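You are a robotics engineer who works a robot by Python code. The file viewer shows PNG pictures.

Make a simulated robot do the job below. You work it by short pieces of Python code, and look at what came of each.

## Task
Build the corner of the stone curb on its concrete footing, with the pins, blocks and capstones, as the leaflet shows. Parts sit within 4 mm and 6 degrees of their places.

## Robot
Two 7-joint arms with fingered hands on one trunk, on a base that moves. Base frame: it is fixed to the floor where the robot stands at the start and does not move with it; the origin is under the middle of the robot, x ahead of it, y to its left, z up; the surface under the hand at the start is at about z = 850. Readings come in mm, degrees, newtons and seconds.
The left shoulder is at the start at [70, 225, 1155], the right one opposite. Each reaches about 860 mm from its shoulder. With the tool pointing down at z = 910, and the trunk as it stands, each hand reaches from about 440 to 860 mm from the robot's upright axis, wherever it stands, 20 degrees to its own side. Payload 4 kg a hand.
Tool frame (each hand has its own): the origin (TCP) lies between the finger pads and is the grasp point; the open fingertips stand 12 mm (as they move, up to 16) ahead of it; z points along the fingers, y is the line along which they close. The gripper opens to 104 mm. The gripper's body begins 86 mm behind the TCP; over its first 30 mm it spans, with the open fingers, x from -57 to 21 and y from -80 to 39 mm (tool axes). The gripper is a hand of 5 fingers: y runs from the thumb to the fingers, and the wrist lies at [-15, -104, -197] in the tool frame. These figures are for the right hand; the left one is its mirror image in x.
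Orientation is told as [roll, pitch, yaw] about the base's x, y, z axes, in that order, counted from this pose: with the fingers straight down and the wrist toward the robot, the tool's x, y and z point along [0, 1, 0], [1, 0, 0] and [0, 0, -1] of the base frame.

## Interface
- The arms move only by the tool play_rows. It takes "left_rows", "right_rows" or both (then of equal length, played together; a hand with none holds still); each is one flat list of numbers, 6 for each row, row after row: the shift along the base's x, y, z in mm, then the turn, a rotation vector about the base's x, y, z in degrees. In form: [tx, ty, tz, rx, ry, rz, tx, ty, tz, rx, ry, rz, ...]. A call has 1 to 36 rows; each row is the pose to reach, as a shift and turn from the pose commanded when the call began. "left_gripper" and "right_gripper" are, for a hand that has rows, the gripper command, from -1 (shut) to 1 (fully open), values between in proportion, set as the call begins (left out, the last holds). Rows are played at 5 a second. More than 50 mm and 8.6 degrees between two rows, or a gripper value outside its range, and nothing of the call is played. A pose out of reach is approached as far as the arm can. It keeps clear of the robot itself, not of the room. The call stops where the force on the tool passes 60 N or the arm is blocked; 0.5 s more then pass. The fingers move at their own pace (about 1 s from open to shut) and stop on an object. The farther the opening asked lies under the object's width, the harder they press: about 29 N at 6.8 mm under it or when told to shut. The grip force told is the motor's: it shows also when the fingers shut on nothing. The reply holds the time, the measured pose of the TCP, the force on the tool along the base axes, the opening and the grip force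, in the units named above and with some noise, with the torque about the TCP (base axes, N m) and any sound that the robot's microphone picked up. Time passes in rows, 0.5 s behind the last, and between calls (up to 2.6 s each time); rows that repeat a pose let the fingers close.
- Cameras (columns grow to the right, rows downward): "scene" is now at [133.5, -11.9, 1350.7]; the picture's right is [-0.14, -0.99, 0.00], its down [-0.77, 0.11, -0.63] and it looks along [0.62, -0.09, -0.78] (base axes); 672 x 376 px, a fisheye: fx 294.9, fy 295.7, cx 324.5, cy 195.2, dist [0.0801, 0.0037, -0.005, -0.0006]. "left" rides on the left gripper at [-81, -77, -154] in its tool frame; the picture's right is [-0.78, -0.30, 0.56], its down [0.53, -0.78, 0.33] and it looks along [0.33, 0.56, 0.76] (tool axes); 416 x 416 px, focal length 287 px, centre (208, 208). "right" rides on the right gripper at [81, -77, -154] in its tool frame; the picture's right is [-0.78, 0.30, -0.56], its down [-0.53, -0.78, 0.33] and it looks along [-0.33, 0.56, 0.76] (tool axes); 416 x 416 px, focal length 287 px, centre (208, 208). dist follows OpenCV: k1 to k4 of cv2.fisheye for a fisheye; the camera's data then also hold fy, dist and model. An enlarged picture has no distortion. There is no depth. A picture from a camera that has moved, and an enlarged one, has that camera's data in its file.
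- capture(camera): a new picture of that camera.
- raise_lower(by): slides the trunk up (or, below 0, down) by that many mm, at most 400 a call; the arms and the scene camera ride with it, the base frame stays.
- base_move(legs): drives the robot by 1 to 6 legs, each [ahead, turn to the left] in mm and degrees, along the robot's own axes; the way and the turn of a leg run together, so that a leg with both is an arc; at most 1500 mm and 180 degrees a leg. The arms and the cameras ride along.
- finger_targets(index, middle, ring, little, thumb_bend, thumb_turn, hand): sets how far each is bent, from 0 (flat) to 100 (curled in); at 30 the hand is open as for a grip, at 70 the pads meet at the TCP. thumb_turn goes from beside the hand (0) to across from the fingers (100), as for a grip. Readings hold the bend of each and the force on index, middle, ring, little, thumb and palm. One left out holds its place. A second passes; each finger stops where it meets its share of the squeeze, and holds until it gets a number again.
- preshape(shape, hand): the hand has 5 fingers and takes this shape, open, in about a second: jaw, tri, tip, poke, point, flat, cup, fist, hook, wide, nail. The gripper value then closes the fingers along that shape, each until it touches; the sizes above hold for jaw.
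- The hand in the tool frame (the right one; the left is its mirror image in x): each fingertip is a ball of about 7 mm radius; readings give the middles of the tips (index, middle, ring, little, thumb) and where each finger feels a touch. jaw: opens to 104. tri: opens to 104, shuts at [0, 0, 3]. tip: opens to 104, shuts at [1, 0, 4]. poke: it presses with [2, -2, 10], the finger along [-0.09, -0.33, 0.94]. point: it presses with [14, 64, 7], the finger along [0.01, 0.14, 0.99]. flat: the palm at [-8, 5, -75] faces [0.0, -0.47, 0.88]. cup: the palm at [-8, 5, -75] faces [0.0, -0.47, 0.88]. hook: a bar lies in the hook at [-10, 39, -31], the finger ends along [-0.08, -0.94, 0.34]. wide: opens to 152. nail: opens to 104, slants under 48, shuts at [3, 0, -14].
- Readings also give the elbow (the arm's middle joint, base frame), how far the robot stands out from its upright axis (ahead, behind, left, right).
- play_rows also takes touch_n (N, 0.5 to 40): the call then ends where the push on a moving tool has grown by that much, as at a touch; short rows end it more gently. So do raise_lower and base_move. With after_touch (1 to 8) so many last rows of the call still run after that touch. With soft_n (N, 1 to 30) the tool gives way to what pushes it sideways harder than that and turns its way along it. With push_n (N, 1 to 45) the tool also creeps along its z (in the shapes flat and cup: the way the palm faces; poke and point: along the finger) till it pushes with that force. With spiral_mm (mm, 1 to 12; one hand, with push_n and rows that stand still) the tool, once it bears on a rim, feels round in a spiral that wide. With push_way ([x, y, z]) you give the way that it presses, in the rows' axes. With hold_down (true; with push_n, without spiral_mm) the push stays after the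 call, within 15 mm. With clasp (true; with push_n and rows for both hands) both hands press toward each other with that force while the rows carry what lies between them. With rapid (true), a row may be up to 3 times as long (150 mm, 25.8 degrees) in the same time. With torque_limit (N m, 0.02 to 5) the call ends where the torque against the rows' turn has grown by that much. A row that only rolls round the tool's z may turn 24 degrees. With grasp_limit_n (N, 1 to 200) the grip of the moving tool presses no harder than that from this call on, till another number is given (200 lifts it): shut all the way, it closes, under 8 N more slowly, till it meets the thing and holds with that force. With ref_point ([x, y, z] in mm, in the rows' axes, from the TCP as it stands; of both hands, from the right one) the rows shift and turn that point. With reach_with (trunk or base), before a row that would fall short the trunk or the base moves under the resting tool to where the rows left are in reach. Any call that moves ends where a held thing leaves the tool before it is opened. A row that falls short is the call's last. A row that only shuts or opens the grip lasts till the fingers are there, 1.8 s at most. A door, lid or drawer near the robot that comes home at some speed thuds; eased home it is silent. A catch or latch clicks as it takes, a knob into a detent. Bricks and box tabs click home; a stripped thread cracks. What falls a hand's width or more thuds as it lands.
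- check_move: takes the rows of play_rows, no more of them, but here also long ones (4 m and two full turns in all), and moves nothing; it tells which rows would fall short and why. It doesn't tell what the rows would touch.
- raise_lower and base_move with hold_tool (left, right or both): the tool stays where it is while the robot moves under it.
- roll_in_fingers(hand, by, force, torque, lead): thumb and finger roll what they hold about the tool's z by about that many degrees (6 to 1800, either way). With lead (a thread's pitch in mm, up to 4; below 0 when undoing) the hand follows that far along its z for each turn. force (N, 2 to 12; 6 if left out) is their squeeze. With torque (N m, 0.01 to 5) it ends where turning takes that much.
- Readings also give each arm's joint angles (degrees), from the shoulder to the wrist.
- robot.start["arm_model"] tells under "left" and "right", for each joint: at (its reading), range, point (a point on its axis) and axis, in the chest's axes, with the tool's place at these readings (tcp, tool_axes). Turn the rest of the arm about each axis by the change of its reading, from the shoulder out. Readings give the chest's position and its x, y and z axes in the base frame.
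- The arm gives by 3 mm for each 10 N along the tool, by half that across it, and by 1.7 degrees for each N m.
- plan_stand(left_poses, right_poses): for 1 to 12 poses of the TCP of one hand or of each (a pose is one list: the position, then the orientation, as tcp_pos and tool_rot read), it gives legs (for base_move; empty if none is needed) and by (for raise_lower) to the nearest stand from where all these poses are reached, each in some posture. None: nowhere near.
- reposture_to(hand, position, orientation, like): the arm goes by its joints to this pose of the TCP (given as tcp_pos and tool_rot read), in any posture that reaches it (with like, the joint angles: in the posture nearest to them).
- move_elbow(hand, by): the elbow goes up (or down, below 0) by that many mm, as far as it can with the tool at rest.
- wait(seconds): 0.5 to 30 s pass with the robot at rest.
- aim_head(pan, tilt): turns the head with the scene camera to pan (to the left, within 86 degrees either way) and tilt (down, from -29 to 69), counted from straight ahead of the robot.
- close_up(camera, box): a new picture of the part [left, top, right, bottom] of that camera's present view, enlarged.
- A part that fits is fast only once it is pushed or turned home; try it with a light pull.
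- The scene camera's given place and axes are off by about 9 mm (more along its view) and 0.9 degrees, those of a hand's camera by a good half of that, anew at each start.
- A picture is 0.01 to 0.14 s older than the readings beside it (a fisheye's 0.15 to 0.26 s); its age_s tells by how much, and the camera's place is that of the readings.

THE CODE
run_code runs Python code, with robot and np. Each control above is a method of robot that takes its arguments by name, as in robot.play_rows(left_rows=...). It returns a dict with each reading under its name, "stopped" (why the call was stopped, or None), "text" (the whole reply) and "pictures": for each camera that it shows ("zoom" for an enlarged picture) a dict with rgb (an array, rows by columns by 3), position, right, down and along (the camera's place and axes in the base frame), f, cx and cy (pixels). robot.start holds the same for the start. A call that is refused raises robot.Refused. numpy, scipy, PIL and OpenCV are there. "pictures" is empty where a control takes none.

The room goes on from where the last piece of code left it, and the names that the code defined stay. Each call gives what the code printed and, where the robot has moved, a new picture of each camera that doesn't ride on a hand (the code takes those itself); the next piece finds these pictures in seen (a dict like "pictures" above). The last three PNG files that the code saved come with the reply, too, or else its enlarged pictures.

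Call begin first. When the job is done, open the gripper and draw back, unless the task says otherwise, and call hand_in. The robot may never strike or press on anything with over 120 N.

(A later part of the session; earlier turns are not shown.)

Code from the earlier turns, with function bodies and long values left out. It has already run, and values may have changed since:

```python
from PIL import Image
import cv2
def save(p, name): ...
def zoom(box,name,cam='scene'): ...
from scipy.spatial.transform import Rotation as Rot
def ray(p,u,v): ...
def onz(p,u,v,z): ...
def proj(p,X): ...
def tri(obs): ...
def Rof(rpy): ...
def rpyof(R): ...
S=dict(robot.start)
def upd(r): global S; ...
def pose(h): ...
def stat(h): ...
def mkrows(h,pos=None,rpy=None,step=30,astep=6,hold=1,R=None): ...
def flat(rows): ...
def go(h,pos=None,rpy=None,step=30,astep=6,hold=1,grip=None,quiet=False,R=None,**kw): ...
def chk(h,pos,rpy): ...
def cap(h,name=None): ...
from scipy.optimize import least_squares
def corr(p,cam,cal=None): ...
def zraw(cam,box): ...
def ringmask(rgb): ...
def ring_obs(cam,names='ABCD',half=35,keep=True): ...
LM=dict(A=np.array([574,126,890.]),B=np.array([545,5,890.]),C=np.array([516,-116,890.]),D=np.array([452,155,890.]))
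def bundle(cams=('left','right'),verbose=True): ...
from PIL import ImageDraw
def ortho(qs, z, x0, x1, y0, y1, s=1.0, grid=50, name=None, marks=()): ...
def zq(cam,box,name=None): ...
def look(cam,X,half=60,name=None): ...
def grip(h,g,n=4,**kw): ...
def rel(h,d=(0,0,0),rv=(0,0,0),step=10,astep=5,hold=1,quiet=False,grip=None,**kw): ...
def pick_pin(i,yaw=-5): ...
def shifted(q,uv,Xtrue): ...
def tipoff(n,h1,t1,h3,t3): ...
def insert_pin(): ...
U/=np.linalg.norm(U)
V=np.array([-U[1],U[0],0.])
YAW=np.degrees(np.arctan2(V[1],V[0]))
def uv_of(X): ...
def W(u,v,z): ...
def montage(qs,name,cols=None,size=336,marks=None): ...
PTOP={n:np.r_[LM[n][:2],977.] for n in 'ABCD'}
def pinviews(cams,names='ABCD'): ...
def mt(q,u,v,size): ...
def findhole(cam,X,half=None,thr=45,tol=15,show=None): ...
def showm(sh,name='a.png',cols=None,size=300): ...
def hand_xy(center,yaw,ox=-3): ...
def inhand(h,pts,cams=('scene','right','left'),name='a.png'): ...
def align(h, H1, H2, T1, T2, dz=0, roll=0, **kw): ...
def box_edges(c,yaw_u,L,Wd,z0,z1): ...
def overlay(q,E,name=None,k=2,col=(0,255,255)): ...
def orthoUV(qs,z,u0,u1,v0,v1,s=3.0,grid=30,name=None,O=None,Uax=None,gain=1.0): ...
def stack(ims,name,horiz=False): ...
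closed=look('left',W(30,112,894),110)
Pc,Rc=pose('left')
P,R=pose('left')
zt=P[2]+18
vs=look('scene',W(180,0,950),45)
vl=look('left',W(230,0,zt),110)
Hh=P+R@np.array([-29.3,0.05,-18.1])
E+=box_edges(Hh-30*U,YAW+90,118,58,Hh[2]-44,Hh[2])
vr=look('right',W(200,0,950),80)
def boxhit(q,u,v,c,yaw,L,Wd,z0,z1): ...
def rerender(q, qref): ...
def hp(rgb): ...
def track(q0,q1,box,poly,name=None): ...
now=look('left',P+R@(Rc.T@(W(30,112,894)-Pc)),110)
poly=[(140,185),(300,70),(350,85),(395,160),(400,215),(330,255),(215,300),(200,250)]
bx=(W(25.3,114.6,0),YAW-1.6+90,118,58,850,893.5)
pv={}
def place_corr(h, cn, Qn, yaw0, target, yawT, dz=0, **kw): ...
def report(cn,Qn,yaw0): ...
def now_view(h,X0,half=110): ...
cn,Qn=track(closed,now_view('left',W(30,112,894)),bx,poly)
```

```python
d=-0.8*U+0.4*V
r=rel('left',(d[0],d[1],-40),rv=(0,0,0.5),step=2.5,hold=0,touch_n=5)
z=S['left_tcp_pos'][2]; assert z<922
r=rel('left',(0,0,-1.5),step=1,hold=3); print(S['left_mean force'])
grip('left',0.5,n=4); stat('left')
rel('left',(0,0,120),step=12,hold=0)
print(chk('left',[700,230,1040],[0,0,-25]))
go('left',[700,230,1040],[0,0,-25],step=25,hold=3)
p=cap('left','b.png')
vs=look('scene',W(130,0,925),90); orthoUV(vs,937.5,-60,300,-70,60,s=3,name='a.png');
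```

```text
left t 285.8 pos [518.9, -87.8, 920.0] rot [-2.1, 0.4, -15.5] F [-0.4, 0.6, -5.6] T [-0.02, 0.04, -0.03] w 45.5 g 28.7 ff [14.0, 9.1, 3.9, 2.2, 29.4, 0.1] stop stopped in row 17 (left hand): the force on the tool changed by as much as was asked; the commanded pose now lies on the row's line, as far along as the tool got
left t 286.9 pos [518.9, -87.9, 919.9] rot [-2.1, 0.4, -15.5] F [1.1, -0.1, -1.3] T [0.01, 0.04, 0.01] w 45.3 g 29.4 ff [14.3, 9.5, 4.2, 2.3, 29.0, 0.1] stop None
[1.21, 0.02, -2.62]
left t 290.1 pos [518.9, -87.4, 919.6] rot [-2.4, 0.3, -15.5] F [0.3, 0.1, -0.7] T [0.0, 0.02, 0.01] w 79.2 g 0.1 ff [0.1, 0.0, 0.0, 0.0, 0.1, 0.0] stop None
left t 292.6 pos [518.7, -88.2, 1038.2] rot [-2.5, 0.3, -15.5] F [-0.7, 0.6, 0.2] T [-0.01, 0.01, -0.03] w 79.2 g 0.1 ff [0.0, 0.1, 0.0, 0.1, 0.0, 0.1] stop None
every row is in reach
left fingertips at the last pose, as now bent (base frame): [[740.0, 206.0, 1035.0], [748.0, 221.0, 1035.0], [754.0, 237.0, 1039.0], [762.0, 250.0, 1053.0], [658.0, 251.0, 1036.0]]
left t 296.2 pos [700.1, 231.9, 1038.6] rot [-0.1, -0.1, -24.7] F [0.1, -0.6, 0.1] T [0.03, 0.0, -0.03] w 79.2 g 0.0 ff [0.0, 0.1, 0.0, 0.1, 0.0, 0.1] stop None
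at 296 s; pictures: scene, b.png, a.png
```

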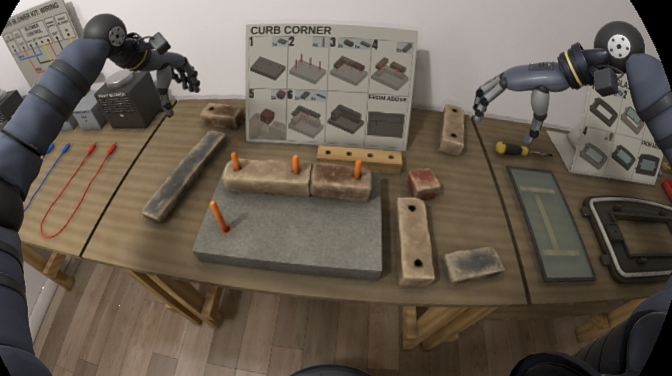

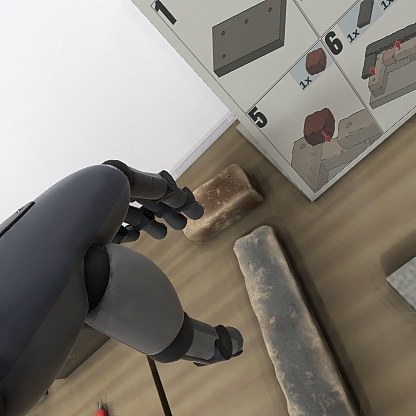

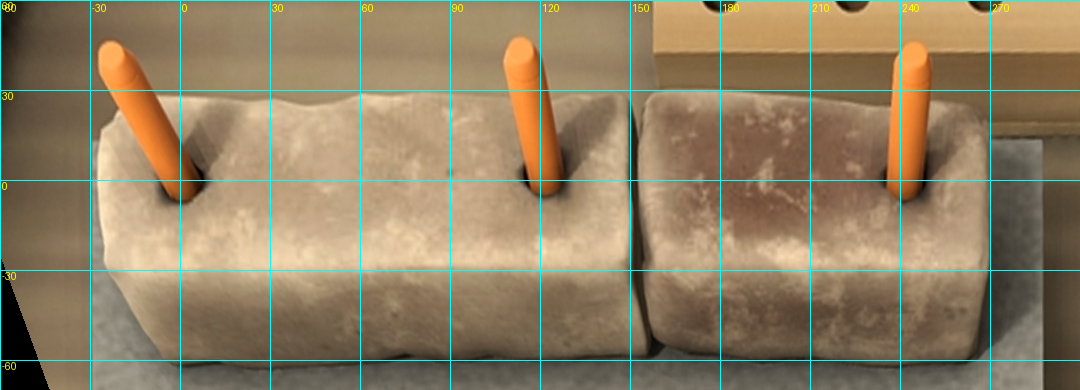

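```python
go('left',[720,310,1020],[0,0,-20],step=25,hold=3)
p=cap('left','b.png')
sh=[];o=[findhole(c,np.array([868,226,893.5]),thr=30,show=sh,tol=25) for c in ('scene','left')]; o=[x for x in o if x]
if len(o)>1: X,e=tri(o); print(X,e,uv_of(X))
vl=look('left',[850,195,890],70); vs=look('scene',[850,195,890],30)
ims=[Image.fromarray(ortho(q,893.5,760,930,110,290,s=3.3,grid=20)) for q in (vl,vs)]
stack(ims,'a.png',True)
```

```text
left t 297.7 pos [721.1, 308.7, 1020.8] rot [0.3, 0.3, -20.6] F [-0.2, -0.5, -0.4] T [-0.03, -0.03, 0.01] w 79.2 g 0.1 ff [0.1, 0.1, 0.0, 0.1, 0.1, 0.1] stop None
scene [869.33 226.16 893.5 ] r 6.57 e 0.25
left [867.04 226.43 893.5 ] r 6.68 e 0.14
[867.03 226.03 894.34] [0.7101750263170279, 0.7101750263168742] [-174.75  263.92]
at 298 s; pictures: scene, b.png, a.png
```

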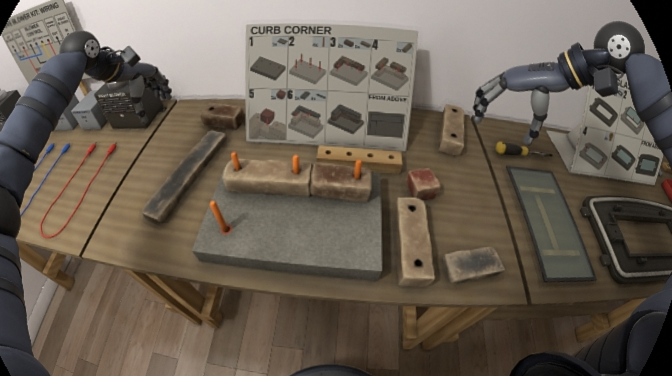

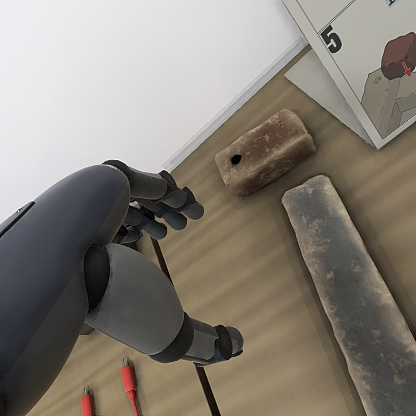

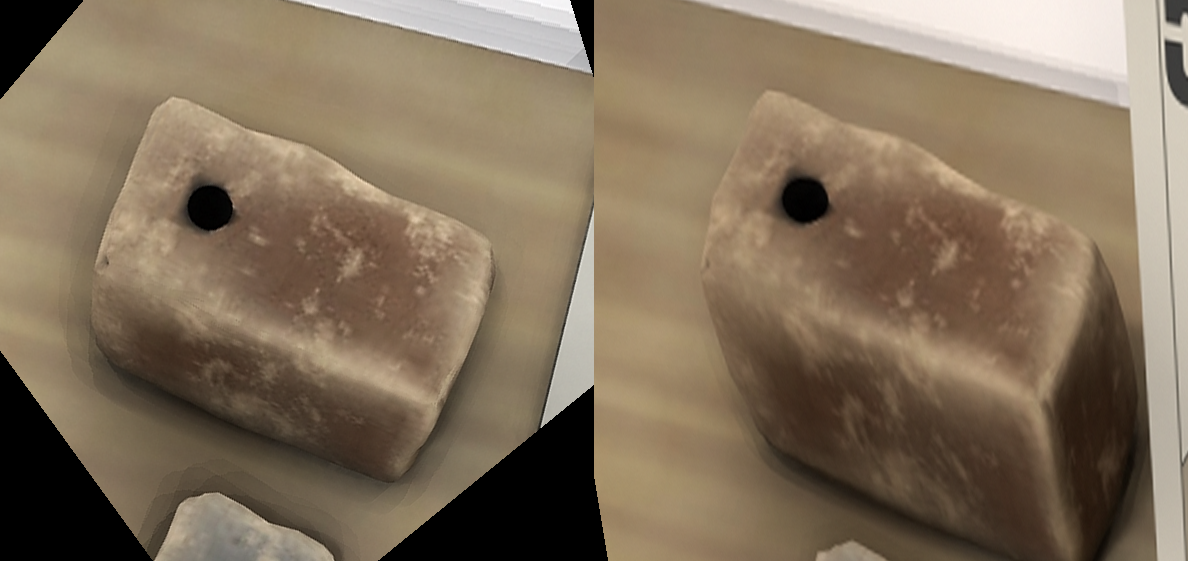

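```python
cB2=np.array([854.7,199.0]); yB2=-23.0
xy=hand_xy(cB2,yB2,3); print(xy)
print(chk('left',[*xy,874],[0,0,yB2]))
xyD=hand_xy(W(0,-90,0),YAW+90,3); print(xyD)
print(chk('left',[*xyD,1020],[0,0,YAW+90]))
print(chk('left',[*xyD,918],[0,0,YAW+90]))
print(robot.plan_stand(left_poses=[[*xy,874,0,0,yB2],[*xy,1000,0,0,yB2],[*xyD,1020,0,0,YAW+90],[*xyD,918,0,0,YAW+90]])['text'])
print(S['trunk travel left (down, up)'],S['chest position'])
```

```text
[853.53 196.24]
left hand would fall short: row 3, 4 (row 3: the arm is stretched; short by 38.0 mm and 0.0 degrees; no clear posture reaches the last pose from here; it does with the base 100.0 mm ahead and 0.0 to the left and the trunk moved by -150.0; with reach_with the robot looks for a place from which the rows are in reach)
left fingertips at the last pose, as now bent (base frame): [[893.0, 173.0, 869.0], [900.0, 188.0, 869.0], [906.0, 205.0, 873.0], [914.0, 218.0, 887.0], [809.0, 215.0, 870.0]]
[484.54 140.12]
every row is in reach
left fingertips at the last pose, as now bent (base frame): [[500.0, 184.0, 1015.0], [484.0, 189.0, 1015.0], [467.0, 192.0, 1019.0], [453.0, 197.0, 1033.0], [473.0, 95.0, 1016.0]]
every row is in reach
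left fingertips at the last pose, as now bent (base frame): [[500.0, 184.0, 913.0], [484.0, 189.0, 913.0], [467.0, 192.0, 917.0], [453.0, 197.0, 931.0], [473.0, 95.0, 914.0]]
legs: [[225.0, 0.0]]
by: 0.0
[-669.0, 271.0] [-0.3, 0.2, 1171.0]
at 298 s; pictures: scene
```

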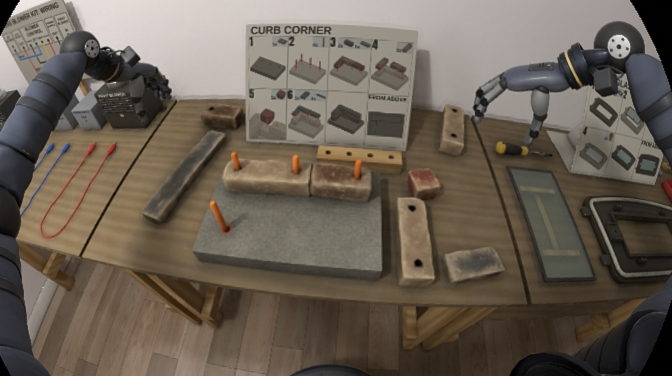

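```python
go('left',[500,380,1080],[0,0,-40],step=25,hold=1)
go('right',[500,-260,1090],[0,0,45],step=25,hold=1)
def anchors(cams=('scene','left','right'),name='a.png'):
    # far-from-pins anchors: footing corners
    pts=[W(-54.5,-174.5,893.3),W(294.5,-174.5,893.3)]
    qs=[look(c,X,14) for c in cams for X in pts]
    montage(qs,name,cols=len(qs),size=220,marks=[[X] for c in cams for X in pts]); return qs
vs0=look('scene',W(120,-60,893),110)
I0=orthoUV(vs0,893.3,-70,310,-190,-90,s=3,grid=0)
r=upd(robot.base_move(legs=[[0,-15]])); print(r['text'])
upd(robot.aim_head(pan=7,tilt=51)); upd(robot.wait(seconds=1))
vs1=look('scene',W(120,-60,893),110)
I1=orthoUV(vs1,893.3,-70,310,-190,-90,s=3,grid=0)
stack([I0,I1],'a.png')
def shift_between(I0,I1,box,s=3):
    a=np.float32(np.array(I0.convert('L').crop(box)));b=np.float32(np.array(I1.convert('L').crop(box)))
    a=a-cv2.GaussianBlur(a,(0,0),10);b=b-cv2.GaussianBlur(b,(0,0),10)
    Mx=np.eye(2,3,dtype=np.float32)
    (dx,dy),_=cv2.phaseCorrelate(cv2.GaussianBlur(a,(0,0),1.5),cv2.GaussianBlur(b,(0,0),1.5),cv2.createHanningWindow(a.shape[::-1],cv2.CV_32F))
    Mx[0,2]=dx;Mx[1,2]=dy
    cc,Mx=cv2.findTransformECC(a,b,Mx,cv2.MOTION_TRANSLATION)
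    return np.array([Mx[0,2],-Mx[1,2]])/s,cc
print(shift_between(I0,I1,(280,20,500,240)),shift_between(I0,I1,(850,20,1070,240)))
```

```text
left t 300.3 pos [500.3, 380.6, 1078.4] rot [-0.1, -0.1, -39.8] F [0.1, 0.7, 0.4] T [0.0, 0.02, -0.02] w 79.1 g 0.1 ff [0.0, 0.1, 0.0, 0.0, 0.0, 0.0] stop None
right t 302.7 pos [500.3, -258.8, 1088.7] rot [-0.1, 0.1, 45.2] F [0.4, 1.0, -0.9] T [-0.03, -0.02, 0.02] w 78.3 g 0.0 ff [0.0, 0.0, 0.0, 0.0, 0.0, 0.0] stop None
time: 304.1
left_tcp_pos: [581.6, 240.0, 1079.3]
left_tool_rot: [-0.1, -0.2, -54.6]
left_wrist_force: [-0.8, 0.2, -0.2]
left_wrist_torque: [0.0, 0.0, 0.0]
left_gripper_width: 79.1
left_grasp_force: 0.0
left_shape: jaw
left_bend: [40.0, 40.0, 40.0, 40.0, 40.0, 99.0]
left_finger forces: [0.0, 0.0, 0.0, 0.0, 0.0, 0.0]
left_fingertips: [[-6.2, 45.8, 3.4], [11.3, 46.9, 3.8], [28.6, 44.9, 0.0], [41.9, 48.3, -15.0], [-0.4, -46.8, 2.8]]
left_joint angles: [75.5, 78.7, -55.0, 100.6, 102.6, -75.5, -17.9]
left_elbow: [285.6, 481.6, 1166.3]
right_tcp_pos: [417.0, -378.7, 1090.6]
right_tool_rot: [0.0, -0.1, 29.8]
right_wrist_force: [-0.3, 0.3, 0.0]
right_wrist_torque: [0.04, -0.03, 0.03]
right_gripper_width: 78.3
right_grasp_force: 0.1
right_shape: jaw
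right_bend: [40.0, 40.0, 40.0, 42.0, 40.0, 99.0]
right_finger forces: [0.0, 0.1, 0.0, 0.0, 0.1, 0.0]
right_fingertips: [[5.9, 46.2, 3.8], [-11.8, 46.2, 3.6], [-27.7, 45.4, -0.1], [-42.9, 44.5, -12.5], [-0.6, -46.1, 3.3]]
right_joint angles: [83.9, 67.7, -61.7, 109.8, 97.1, -74.9, -2.0]
right_elbow: [69.2, -561.9, 1170.1]
trunk travel left (down, up): [-670.0, 270.0]
robot x, y, heading: [-2.6, -0.0, -14.7]
stands out: [574.0, 270.0, 612.0, 598.0]
chest position: [0.9, 0.3, 1174.9]
chest axes: [[0.9663, -0.2573, -0.0001], [0.2573, 0.9663, -0.0006], [0.0002, 0.0005, 1.0]]
head pan, tilt: [-8.0, 50.9]
(array([ 0.06, -0.07], dtype=float32), 0.9890845209979751) (array([ 0.07, -0.09], dtype=float32), 0.9903652650672549)
at 306 s; pictures: scene, a.png
```

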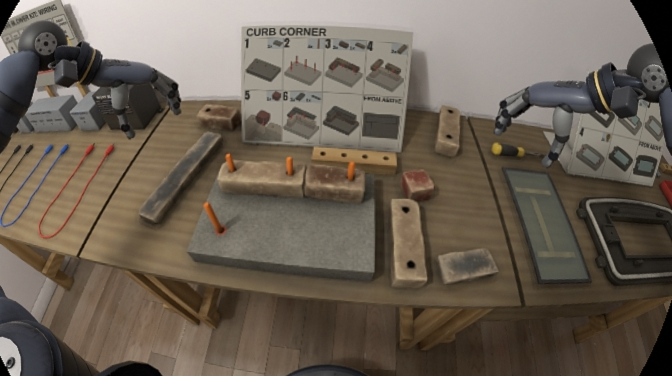

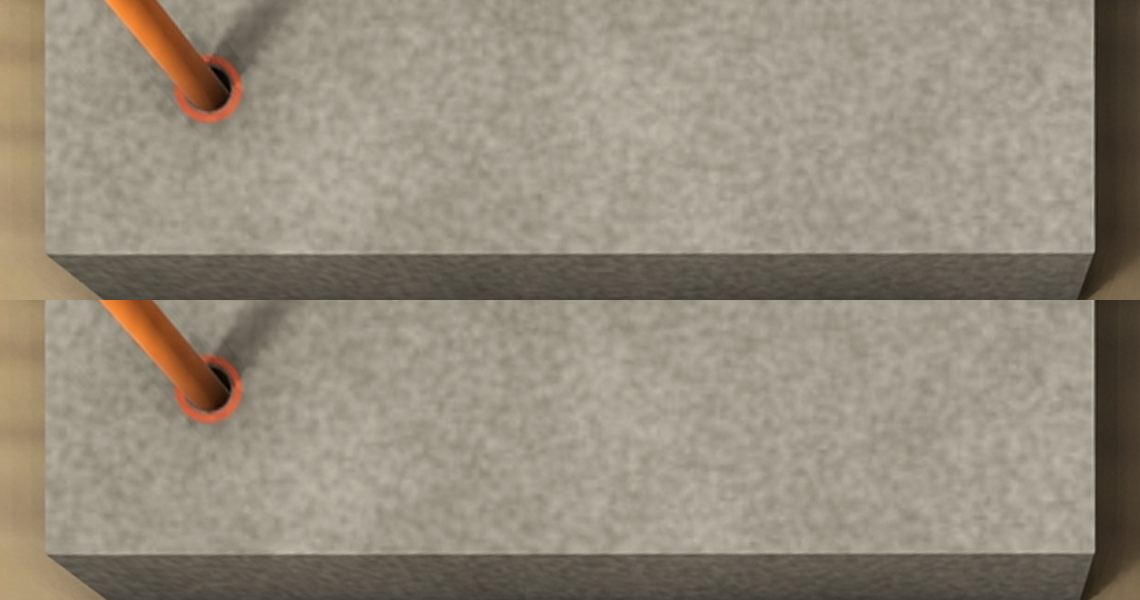

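```python
xy=hand_xy(cB2,yB2,3)
t=chk('left',[*xy,874],[0,0,yB2]); print(t)
print(chk('left',[*xyD,1020],[0,0,YAW+90]))
print(chk('left',[*xyD,918],[0,0,YAW+90]))
if t.startswith('every'):
    go('left',[740,250,1000],[0,0,yB2],step=25,hold=0,grip=0.55)
    go('left',[*xy,960],[0,0,yB2],step=15,hold=1)
    r=go('left',[*xy,915],[0,0,yB2],hold=2,step=8,touch_n=3)
    p=cap('left','a.png')
```

```text
left hand would fall short: row 6 (row 6: the arm is stretched; short by 7.0 mm and 1.0 degrees; the last pose is in reach with the trunk moved by -50.0 mm; with reach_with the robot looks for a place from which the rows are in reach)
left fingertips at the last pose, as now bent (base frame): [[892.0, 172.0, 870.0], [900.0, 188.0, 870.0], [905.0, 204.0, 874.0], [913.0, 217.0, 888.0], [809.0, 214.0, 871.0]]
every row is in reach
left fingertips at the last pose, as now bent (base frame): [[500.0, 183.0, 1016.0], [484.0, 188.0, 1016.0], [467.0, 191.0, 1020.0], [453.0, 197.0, 1034.0], [472.0, 94.0, 1017.0]]
every row is in reach
left fingertips at the last pose, as now bent (base frame): [[500.0, 183.0, 914.0], [484.0, 188.0, 914.0], [467.0, 191.0, 918.0], [453.0, 197.0, 932.0], [472.0, 94.0, 915.0]]
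at 306 s; pictures: scene
```

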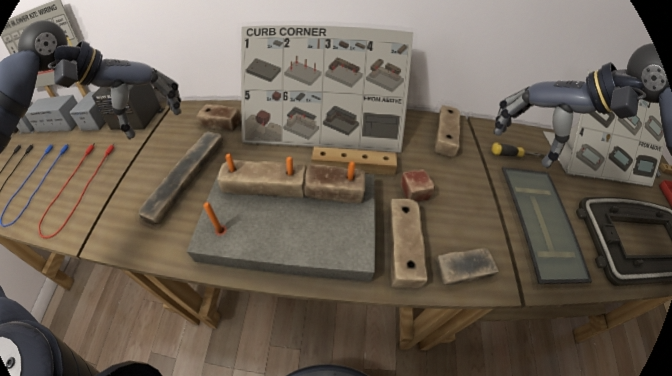

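```python
upd(robot.aim_head(pan=-80,tilt=40)); upd(robot.wait(seconds=0.5)); cap('scene','a.png')
upd(robot.aim_head(pan=80,tilt=40)); upd(robot.wait(seconds=0.5)); cap('scene','b.png')
upd(robot.aim_head(pan=17,tilt=51));
```

```text
at 314 s; pictures: scene, a.png, b.png
```

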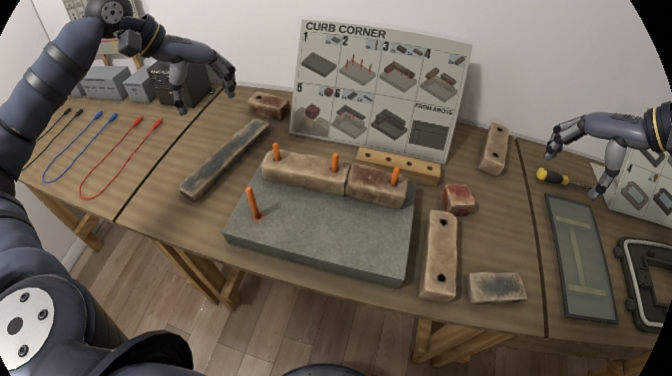

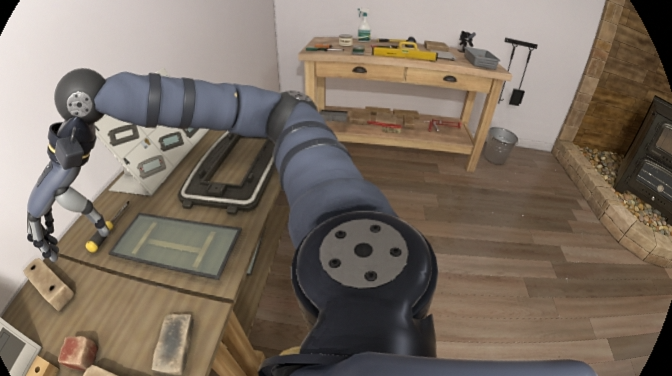

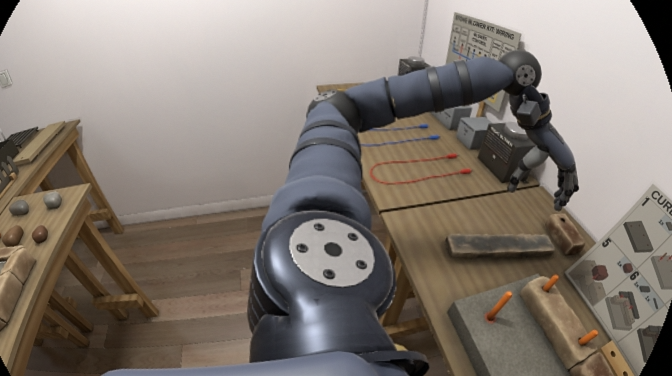

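```python
r=upd(robot.base_move(legs=[[0,-10]])); print(r['stopped'],r['robot x, y, heading'])
t=chk('left',[*xy,874],[0,0,yB2]); print(t)
print(chk('left',[*xyD,1020],[0,0,YAW+90]))
print(chk('left',[*xyD,918],[0,0,YAW+90]))
if t.startswith('every'):
    go('left',[720,260,1040],[0,0,yB2],step=25,hold=0,grip=0.55)
    go('left',[*xy,970],[0,0,yB2],step=15,hold=1)
    r=go('left',[*xy,915],[0,0,yB2],hold=2,step=8,touch_n=3)
    p=cap('left','a.png')
```

```text
None [2.1, -3.1, -25.1]
every row is in reach
left fingertips at the last pose, as now bent (base frame): [[893.0, 173.0, 870.0], [900.0, 189.0, 870.0], [906.0, 205.0, 874.0], [914.0, 218.0, 888.0], [810.0, 215.0, 871.0]]
every row is in reach
left fingertips at the last pose, as now bent (base frame): [[501.0, 184.0, 1016.0], [484.0, 189.0, 1016.0], [468.0, 192.0, 1020.0], [454.0, 198.0, 1034.0], [473.0, 95.0, 1017.0]]
every row is in reach
left fingertips at the last pose, as now bent (base frame): [[501.0, 184.0, 914.0], [484.0, 189.0, 914.0], [468.0, 192.0, 918.0], [454.0, 198.0, 932.0], [473.0, 95.0, 915.0]]
left t 317.3 pos [719.5, 262.9, 1041.1] rot [0.2, -0.1, -22.7] F [-0.4, 0.2, -0.3] T [0.01, 0.0, 0.04] w 81.3 g 0.0 ff [0.1, 0.1, 0.0, 0.1, 0.0, 0.0] stop None
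left t 320.3 pos [852.7, 194.6, 969.3] rot [0.0, 0.0, -23.5] F [0.2, 0.4, 0.0] T [0.02, -0.03, 0.01] w 81.3 g 0.0 ff [0.0, 0.1, 0.0, 0.1, 0.0, 0.0] stop None
left t 323.0 pos [853.6, 194.7, 914.4] rot [0.0, 0.0, -23.0] F [-0.3, 0.5, 0.5] T [0.02, -0.01, -0.04] w 81.3 g 0.1 ff [0.1, 0.0, 0.0, 0.0, 0.0, 0.0] stop None
at 323 s; pictures: scene, a.png
```

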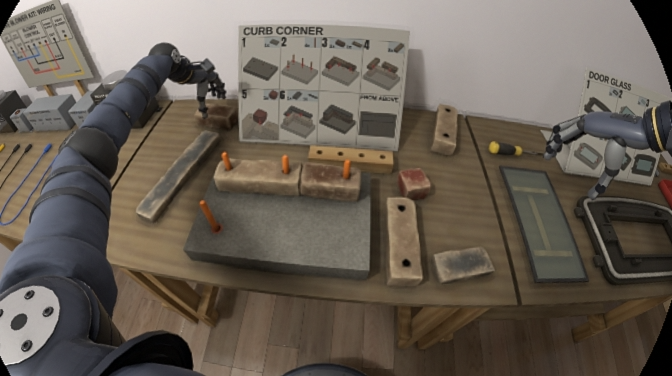

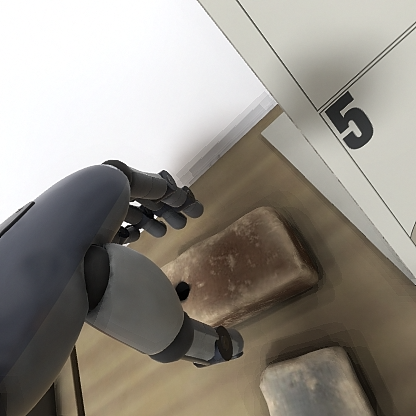

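```python
r=go('left',[*xy,874],[0,0,yB2],hold=2,step=4,touch_n=3)
assert not r['stopped']
Pc,Rc=pose('left'); X0=Pc+Rc@np.array([-30,0,-15])
ref=look('left',X0,110)
bx=(cB2,yB2+90,118,58,850,893.5)
overlay(ref,box_edges(*bx),'b.png',2)
r=grip('left',-1,n=6); stat('left'); print(S['left_fingertips'],S['left_touch'])
rel('left',(0,0,40),step=5,hold=4)
print(S['left_mean force'],S['left_fingertips'],S['left_touch'])
save(now_view('left',X0),'a.png')
```

```text
left t 325.8 pos [854.0, 196.6, 874.5] rot [0.0, 0.0, -23.0] F [-0.4, -0.3, -0.8] T [0.0, 0.0, 0.02] w 81.3 g 0.1 ff [0.0, 0.0, 0.0, 0.0, 0.0, 0.0] stop None
left t 328.4 pos [854.9, 198.1, 875.3] rot [-0.1, 0.3, -23.1] F [0.6, -0.3, 1.1] T [-0.01, 0.2, -0.04] w 47.5 g 29.0 ff [16.0, 7.9, 3.5, 2.6, 28.8, 0.1] stop None
[[-4.7, 35.2, 4.0], [12.6, 34.8, 3.4], [28.3, 34.6, 0.5], [42.6, 34.1, -13.4], [-0.9, -31.6, 2.7]] [[-4.7, 31.2, 4.2], [11.6, 30.8, 4.2], [27.8, 29.7, 0.9], [43.6, 29.4, -13.8], [-1.1, -27.2, 3.8]]
left t 331.6 pos [853.9, 197.7, 913.1] rot [-0.1, 0.1, -22.9] F [0.0, 0.0, -7.8] T [0.0, 0.01, 0.0] w 46.5 g 28.9 ff [14.3, 8.5, 3.9, 2.2, 29.0, 0.0] stop None
[0.07, -0.38, -6.66] [[-4.7, 35.2, 4.0], [10.7, 33.7, 3.6], [28.3, 34.6, 0.5], [43.3, 35.2, -11.4], [0.1, -31.2, 2.3]] [[-5.7, 31.6, 4.5], [10.8, 31.0, 3.6], [28.1, 30.8, -0.3], [41.8, 30.1, -12.0], [0.4, -27.8, 3.0]]
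at 332 s; pictures: scene, b.png, a.png
```

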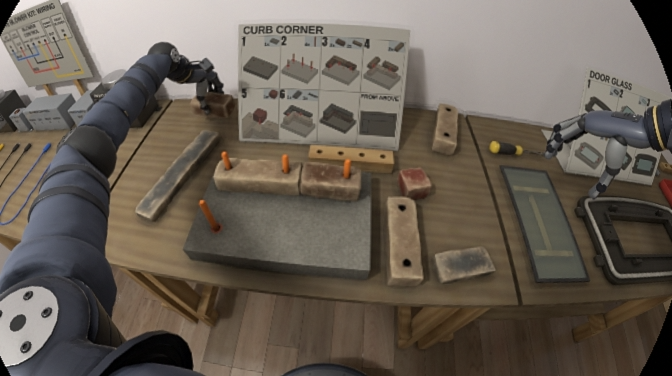

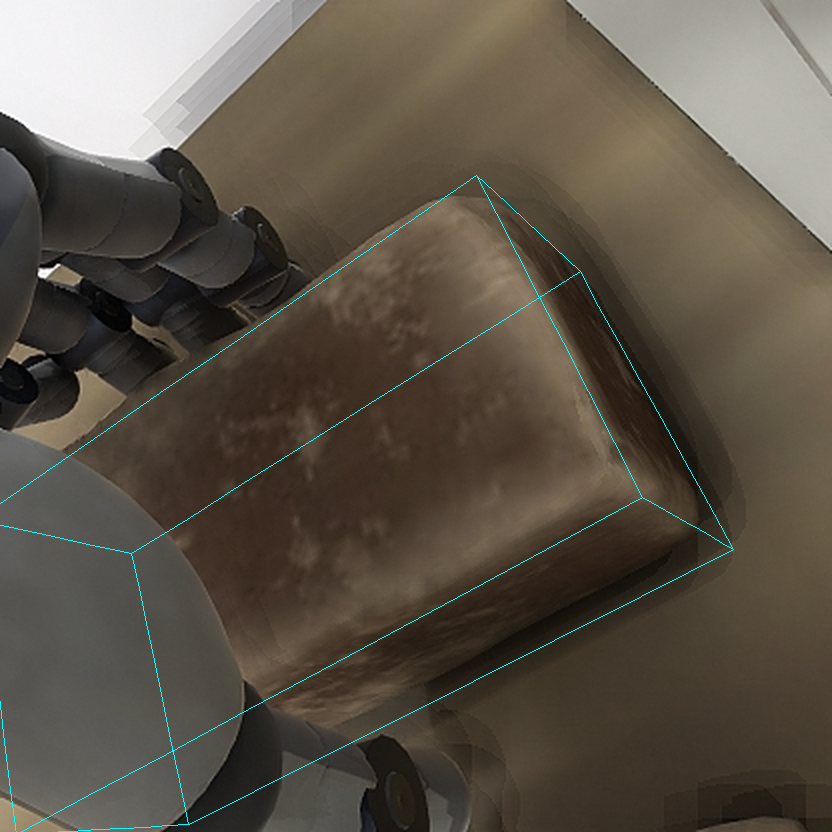

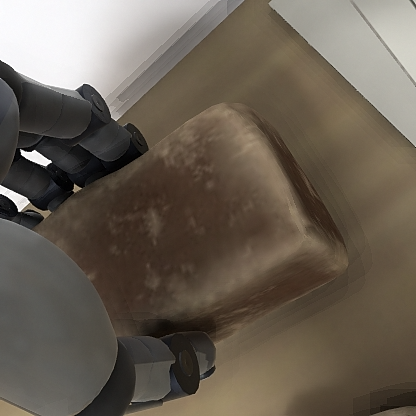

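```python
go('left',[800,230,990],[0,0,yB2],step=15,hold=0)
go('left',[600,230,1040],[0,0,0],step=20,astep=4,hold=0)
print(chk('left',[*xyD,1040],[0,0,YAW+90]))
go('left',[*xyD,1040],[0,0,YAW+90],step=20,astep=4,hold=1)
go('left',[*xyD,1018],[0,0,YAW+90],step=8,hold=3)
print(S['left_joint angles'],S['left_elbow'])
poly=[(60,232),(215,108),(245,112),(305,235),(335,262),(200,325),(130,325),(110,280)]
cn,Qn=track(ref,now_view('left',X0),bx,poly,'b.png'); report(cn,Qn,yB2-90)
H0=np.array([867.0,226.3,893.5]); c0=np.r_[cB2,871.75]
print('hole',uv_of(cn+Qn@(H0-c0)))
```

```text
left t 333.5 pos [799.7, 228.5, 991.0] rot [-0.1, 0.1, -22.9] F [-0.4, -0.2, -6.2] T [-0.01, 0.01, 0.0] w 46.4 g 29.4 ff [14.6, 8.3, 3.4, 2.3, 28.8, 0.0] stop None
left t 336.3 pos [600.6, 230.5, 1040.5] rot [-0.1, -0.1, 0.0] F [-0.3, 0.3, -6.5] T [0.02, 0.0, 0.06] w 45.8 g 28.5 ff [15.5, 8.1, 2.9, 2.0, 28.5, 0.0] stop None
every row is in reach
left fingertips at the last pose, as now bent (base frame): [[499.0, 173.0, 1036.0], [482.0, 177.0, 1036.0], [466.0, 181.0, 1039.0], [452.0, 183.0, 1052.0], [478.0, 109.0, 1037.0]]
left t 341.4 pos [484.4, 140.3, 1039.7] rot [0.0, 0.0, 75.9] F [-0.1, -0.2, -6.0] T [-0.01, 0.0, 0.01] w 45.5 g 28.5 ff [14.5, 7.8, 3.3, 2.7, 28.4, 0.0] stop None
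left t 342.6 pos [484.1, 140.7, 1017.8] rot [0.2, 0.1, 76.4] F [-0.2, -0.3, -6.8] T [-0.01, -0.02, -0.01] w 45.5 g 29.2 ff [14.6, 8.0, 3.3, 2.6, 28.5, 0.0] stop None
[128.6, 55.2, -126.6, 127.7, 95.4, -110.6, 164.5] [420.6, 339.9, 1293.7]
n 105 med 0.11405656462717673 slip [ 0.31 -0.95 -0.58  0.37  0.52  1.26]
centre uv [  2.67 -88.82] z 1013.2 lean U 0.2 V 0.7 yaw-wall 1.6
hole [   2.89 -118.49]
at 343 s; pictures: scene, b.png
```

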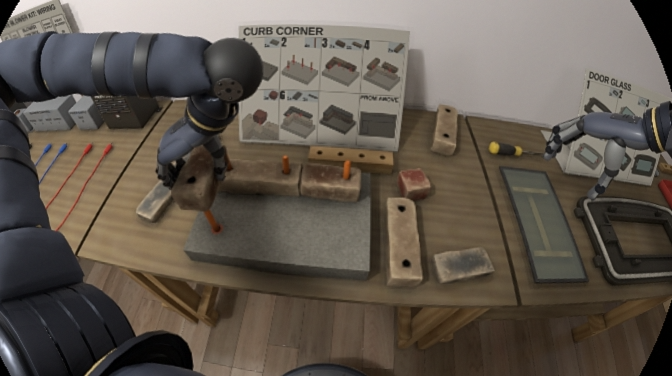

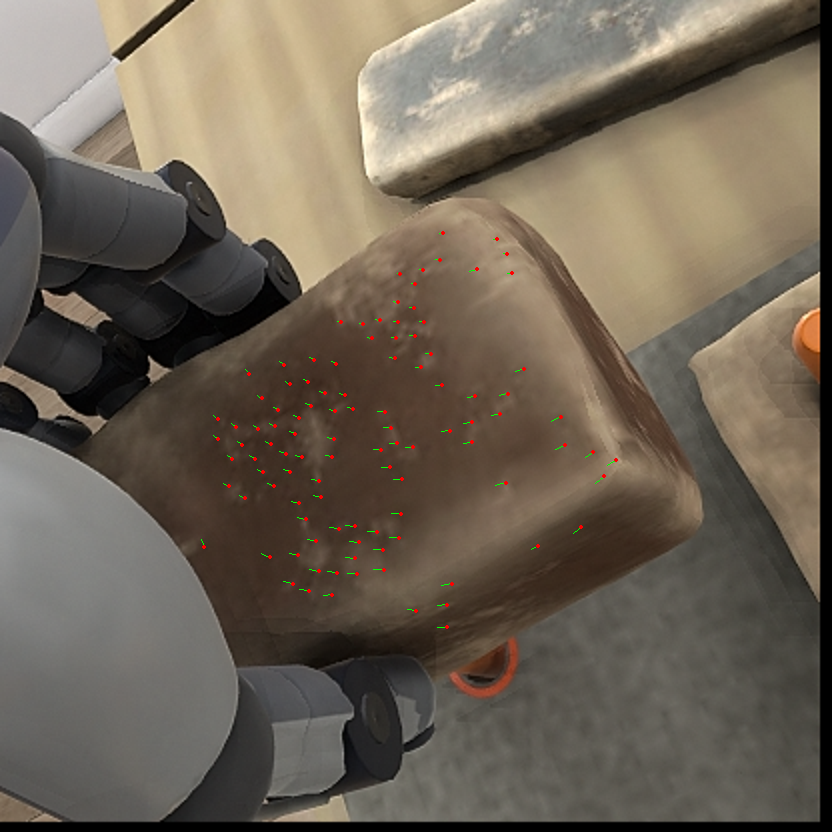

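```python
print(chk('right',[440,-130,1080],[0,0,75]))
go('right',[440,-130,1080],[0,0,75],step=25,hold=3)
Hh=cn+Qn@(H0-c0)
sh=[];o=[findhole(c,Hh,thr=25,show=sh) for c in ('scene','right')]; o=[x for x in o if x]
if len(o)>1: Xh,e=tri(o); print(Xh,e,uv_of(Xh),Hh)
for c in ('scene','right'): sh.append((look(c,PTOP['D'],20),[PTOP['D']]))
showm(sh); print(uv_of(PTOP['D']))
vs=look('scene',W(0,-90,1000),45); vr=look('right',W(0,-90,1000),65)
cc=cn+Qn@np.array([1.5,-0.7,0])
E=box_edges(cc,YAW+1.6,118,58,cn[2]-22,cn[2]+22)
stack([overlay(vs,E,None,1),overlay(vr,E,None,672/416)],'b.png',True)
```

```text
every row is in reach
right fingertips at the last pose, as now bent (base frame): [[447.0, -84.0, 1076.0], [463.0, -88.0, 1076.0], [480.0, -93.0, 1080.0], [493.0, -97.0, 1093.0], [428.0, -175.0, 1077.0]]
right t 346.1 pos [441.1, -130.8, 1078.6] rot [0.0, 0.2, 75.1] F [0.4, 0.3, 0.2] T [0.04, 0.01, 0.0] w 78.3 g 0.0 ff [0.0, 0.0, 0.0, 0.1, 0.0, 0.0] stop None
scene [ 455.13  148.93 1035.3 ] r 6.84 e 0.21
right [ 454.97  149.78 1035.3 ] r 6.92 e 0.28
[ 454.56  148.63 1035.94] [0.03309440944947573, 0.033094409449543616] [  -1.1  -118.14] [ 453.27  144.83 1035.3 ]
[  -0.72 -120.89]
at 346 s; pictures: scene, a.png, b.png
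```

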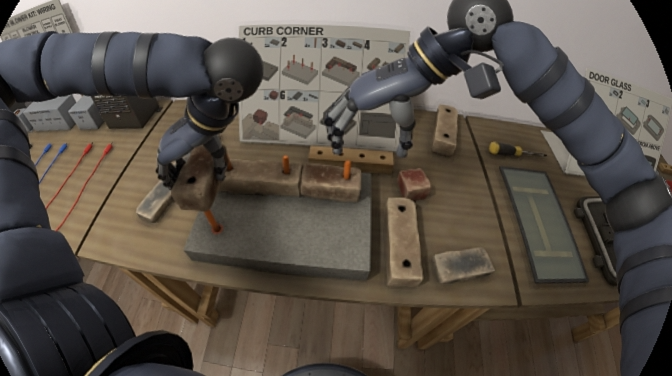

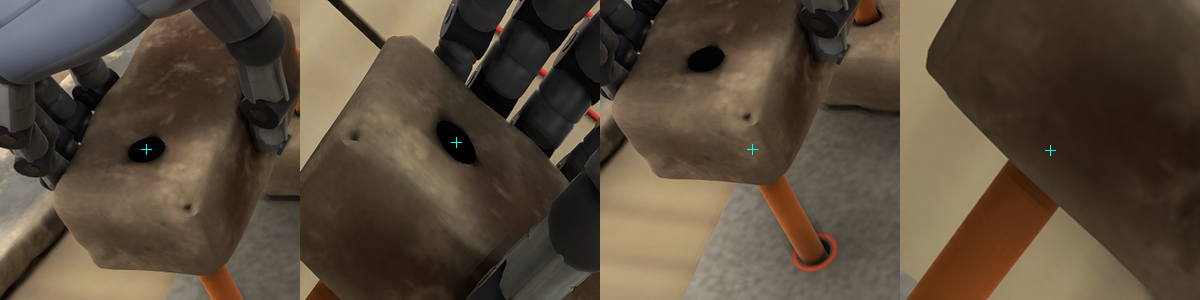

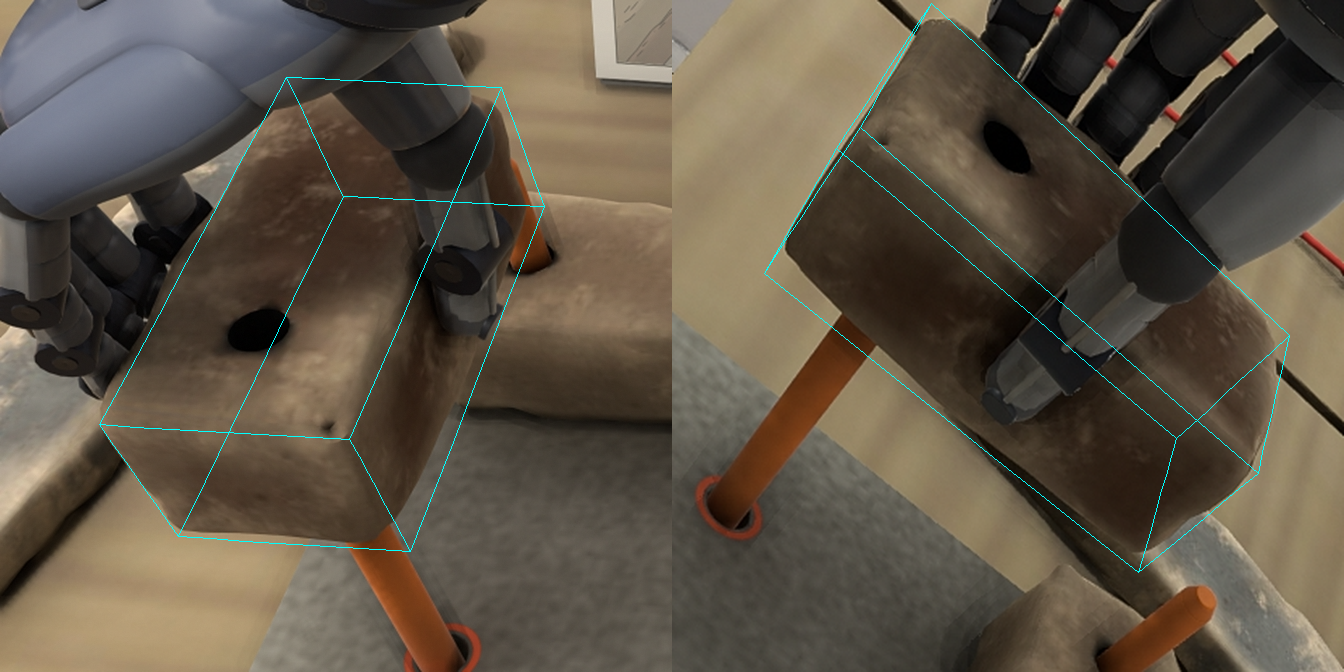

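```python
off=Qn.T@(Xh-cn)   # hole in body frame
def hole_now():
    global cn,Qn
    cn,Qn=track(ref,now_view('left',X0),bx,poly); report(cn,Qn,yB2-90); H=cn+Qn@off; print('hole',uv_of(H),H[2]); return H
P,R=pose('left')
D=Rot.from_euler('z',YAW+0.5-(yB2-90),degrees=True).as_matrix()@Qn.T
Pn=W(-0.4,-120.9,Xh[2]-6)+D@(P-Xh); rv=Rot.from_matrix(D).as_rotvec(degrees=True); print(Pn-P,rv)
rel('left',Pn-P,rv,step=4,astep=1.5,hold=3)
H=hole_now()
r=rel('left',(0,0,-24),step=2,hold=2,touch_n=4)
H=hole_now()
```

```text
[-2.8  -0.67 -5.62] [-0.35 -0.65 -1.06]
left t 347.4 pos [481.7, 139.6, 1014.0] rot [-0.6, 0.0, 75.6] F [0.3, 0.7, -6.6] T [-0.01, -0.02, -0.02] w 45.5 g 29.3 ff [14.5, 7.9, 3.2, 2.5, 28.4, 0.0] stop None
n 102 med 0.11324077735302751 slip [ 0.39 -0.97 -0.66  0.26  0.43  1.32]
centre uv [  4.11 -93.14] z 1008.7 lean U 0.1 V -0.1 yaw-wall 0.8
hole [  -0.09 -122.74] 1030.9904073959447
left t 350.4 pos [481.5, 139.3, 987.0] rot [-0.6, 0.0, 75.6] F [0.5, -0.9, -7.1] T [0.0, -0.03, 0.01] w 45.5 g 29.1 ff [15.1, 8.0, 3.3, 1.9, 28.3, 0.0] stop None
n 104 med 0.11607967554223819 slip [ 0.61 -1.03 -0.61  0.14 -0.01  1.56]
centre uv [  2.96 -91.53] z 984.3 lean U 0.1 V -0.6 yaw-wall 1.0
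hole [  -1.13 -121.31] 1006.3794314014681
at 350 s; pictures: scene, 701_zoom.png, 704_zoom.png
```

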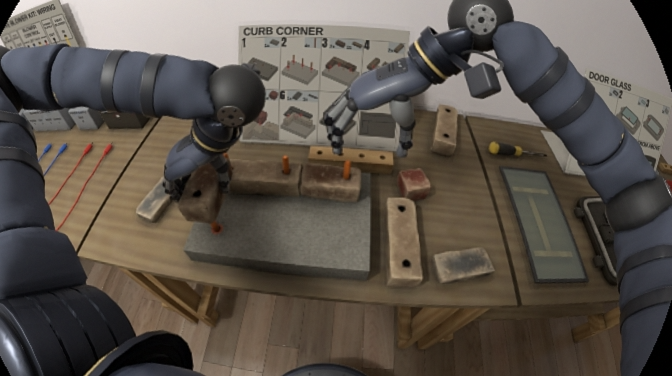

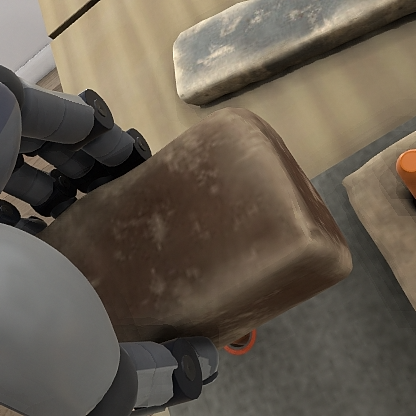

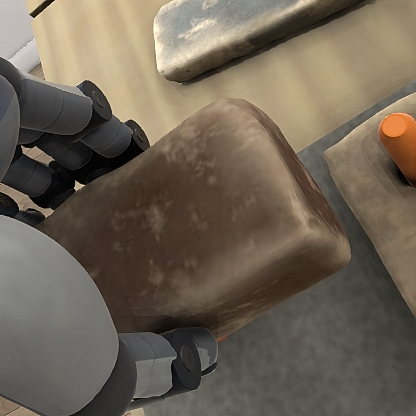

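```python
r=rel('left',(0,0,-20),step=3,hold=0,touch_n=4)
if not r['stopped']: r=rel('left',(0,0,-16),step=1.5,hold=0,touch_n=4)
if not r['stopped']: r=rel('left',(0,0,-24),step=3,hold=3,touch_n=4)
H=hole_now()
vs=look('scene',W(0,-70,930),50); vr=look('right',W(0,-70,930),65); vl=look('left',W(0,-60,H[2]),130)
stack([orthoUV(q,H[2],-50,60,-170,0,s=3.5) for q in (vs,vr,vl)],'a.png',True)
```

```text
left t 352.2 pos [482.0, 139.4, 968.6] rot [-0.6, 0.0, 75.6] F [0.6, -0.8, -5.9] T [-0.02, -0.03, 0.0] w 45.5 g 29.3 ff [14.9, 7.8, 3.2, 2.5, 28.5, 0.0] stop None
left t 354.8 pos [481.5, 140.8, 952.3] rot [-0.6, 0.0, 75.6] F [-0.4, -0.3, -7.1] T [-0.02, 0.0, -0.01] w 45.5 g 28.9 ff [15.0, 7.7, 3.1, 2.4, 28.5, 0.0] stop None
left t 357.2 pos [481.5, 140.7, 928.4] rot [-0.6, 0.0, 75.6] F [-0.8, -0.4, -7.4] T [0.0, 0.02, 0.0] w 45.5 g 29.1 ff [14.9, 7.8, 3.1, 2.5, 28.5, 0.1] stop None
n 107 med 0.18048924968155688 slip [ 0.62 -0.9  -0.86  0.25  0.19  1.52]
centre uv [  3.03 -91.2 ] z 923.4 lean U 0.2 V -0.4 yaw-wall 1.0
hole [  -1.04 -120.91] 945.5761209993302
at 357 s; pictures: scene, a.png
```

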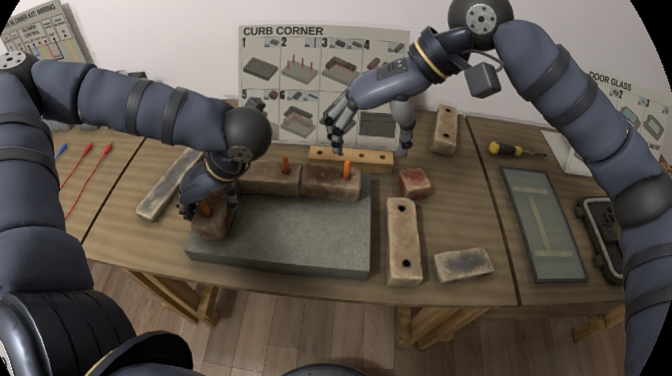

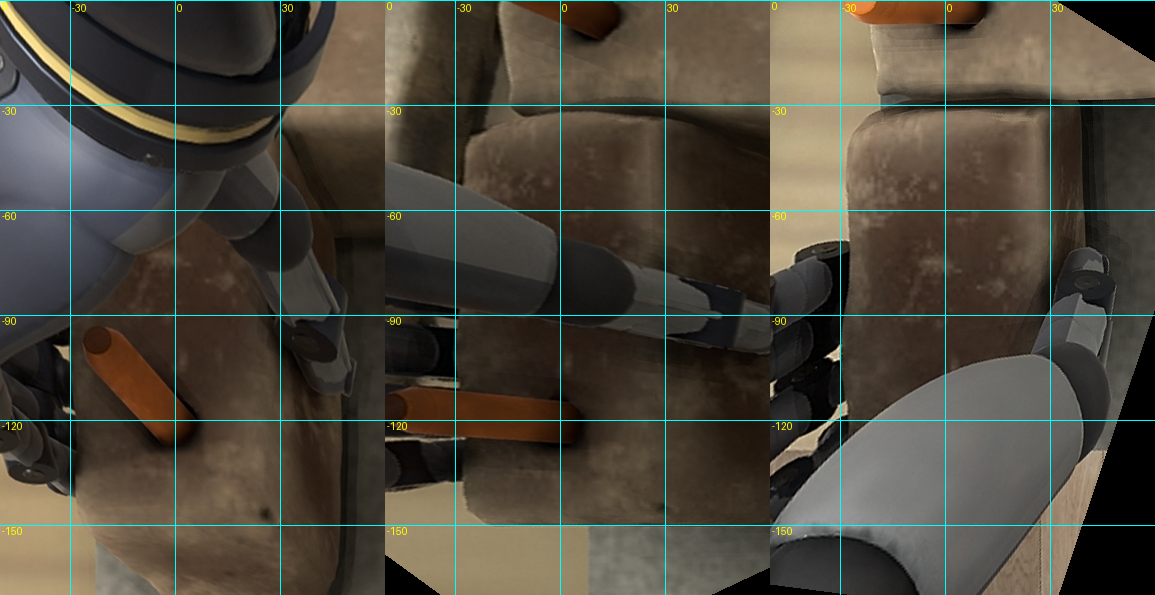

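```python
d=0.6*U+0.5*V
r=rel('left',(d[0],d[1],-14),step=1.5,hold=0,touch_n=4)
z=S['left_tcp_pos'][2]; assert z<923
r=rel('left',(0,0,-1.5),step=1,hold=3); print(S['left_mean force'])
grip('left',0.5,n=4); stat('left')
rel('left',(0,0,115),step=12,hold=0)
go('left',[520,300,1070],[0,0,-10],step=25,astep=6,hold=0)
go('left',[470,290,1080],[0,0,-70],step=25,astep=6,hold=3)
vs=look('scene',W(120,-50,925),95); orthoUV(vs,937.5,-60,300,-170,60,s=3,name='a.png');
```

```text
left t 359.3 pos [482.2, 139.1, 919.4] rot [-0.5, 0.3, 75.7] F [-0.1, -0.8, -4.1] T [-0.05, 0.01, 0.0] w 45.5 g 28.9 ff [15.1, 7.9, 3.3, 1.9, 28.5, 0.1] stop stopped in row 8 (left hand): the force on the tool changed by as much as was asked; the commanded pose now lies on the row's line, as far along as the tool got
left t 360.4 pos [481.8, 138.8, 919.2] rot [-0.5, 0.3, 75.7] F [0.5, 0.2, -2.7] T [-0.07, 0.01, 0.02] w 45.7 g 28.2 ff [15.7, 8.3, 3.4, 2.1, 28.0, 0.1] stop None
[1.31, 0.89, -2.54]
left t 363.1 pos [480.4, 140.0, 920.0] rot [-0.6, 0.0, 75.5] F [-0.3, 0.5, 0.4] T [0.03, 0.01, 0.0] w 78.4 g 0.1 ff [0.1, 0.0, 0.0, 0.0, 0.1, 0.1] stop None
left t 365.4 pos [480.4, 139.4, 1033.9] rot [-0.6, 0.1, 75.5] F [-0.1, 0.0, 0.7] T [0.0, 0.0, 0.02] w 78.4 g 0.0 ff [0.0, 0.0, 0.0, 0.0, 0.0, 0.0] stop None
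left t 368.8 pos [520.3, 299.1, 1070.2] rot [-0.2, 0.1, -10.5] F [-0.3, -0.6, 0.0] T [0.01, 0.0, 0.01] w 78.4 g 0.1 ff [0.0, 0.0, 0.0, 0.1, 0.1, 0.1] stop None
left t 371.5 pos [470.8, 290.9, 1080.4] rot [0.3, -0.1, -70.0] F [-0.3, -0.2, -0.9] T [0.03, -0.01, 0.0] w 78.4 g 0.0 ff [0.1, 0.0, 0.0, 0.0, 0.0, 0.0] stop None
at 372 s; pictures: scene, a.png
```

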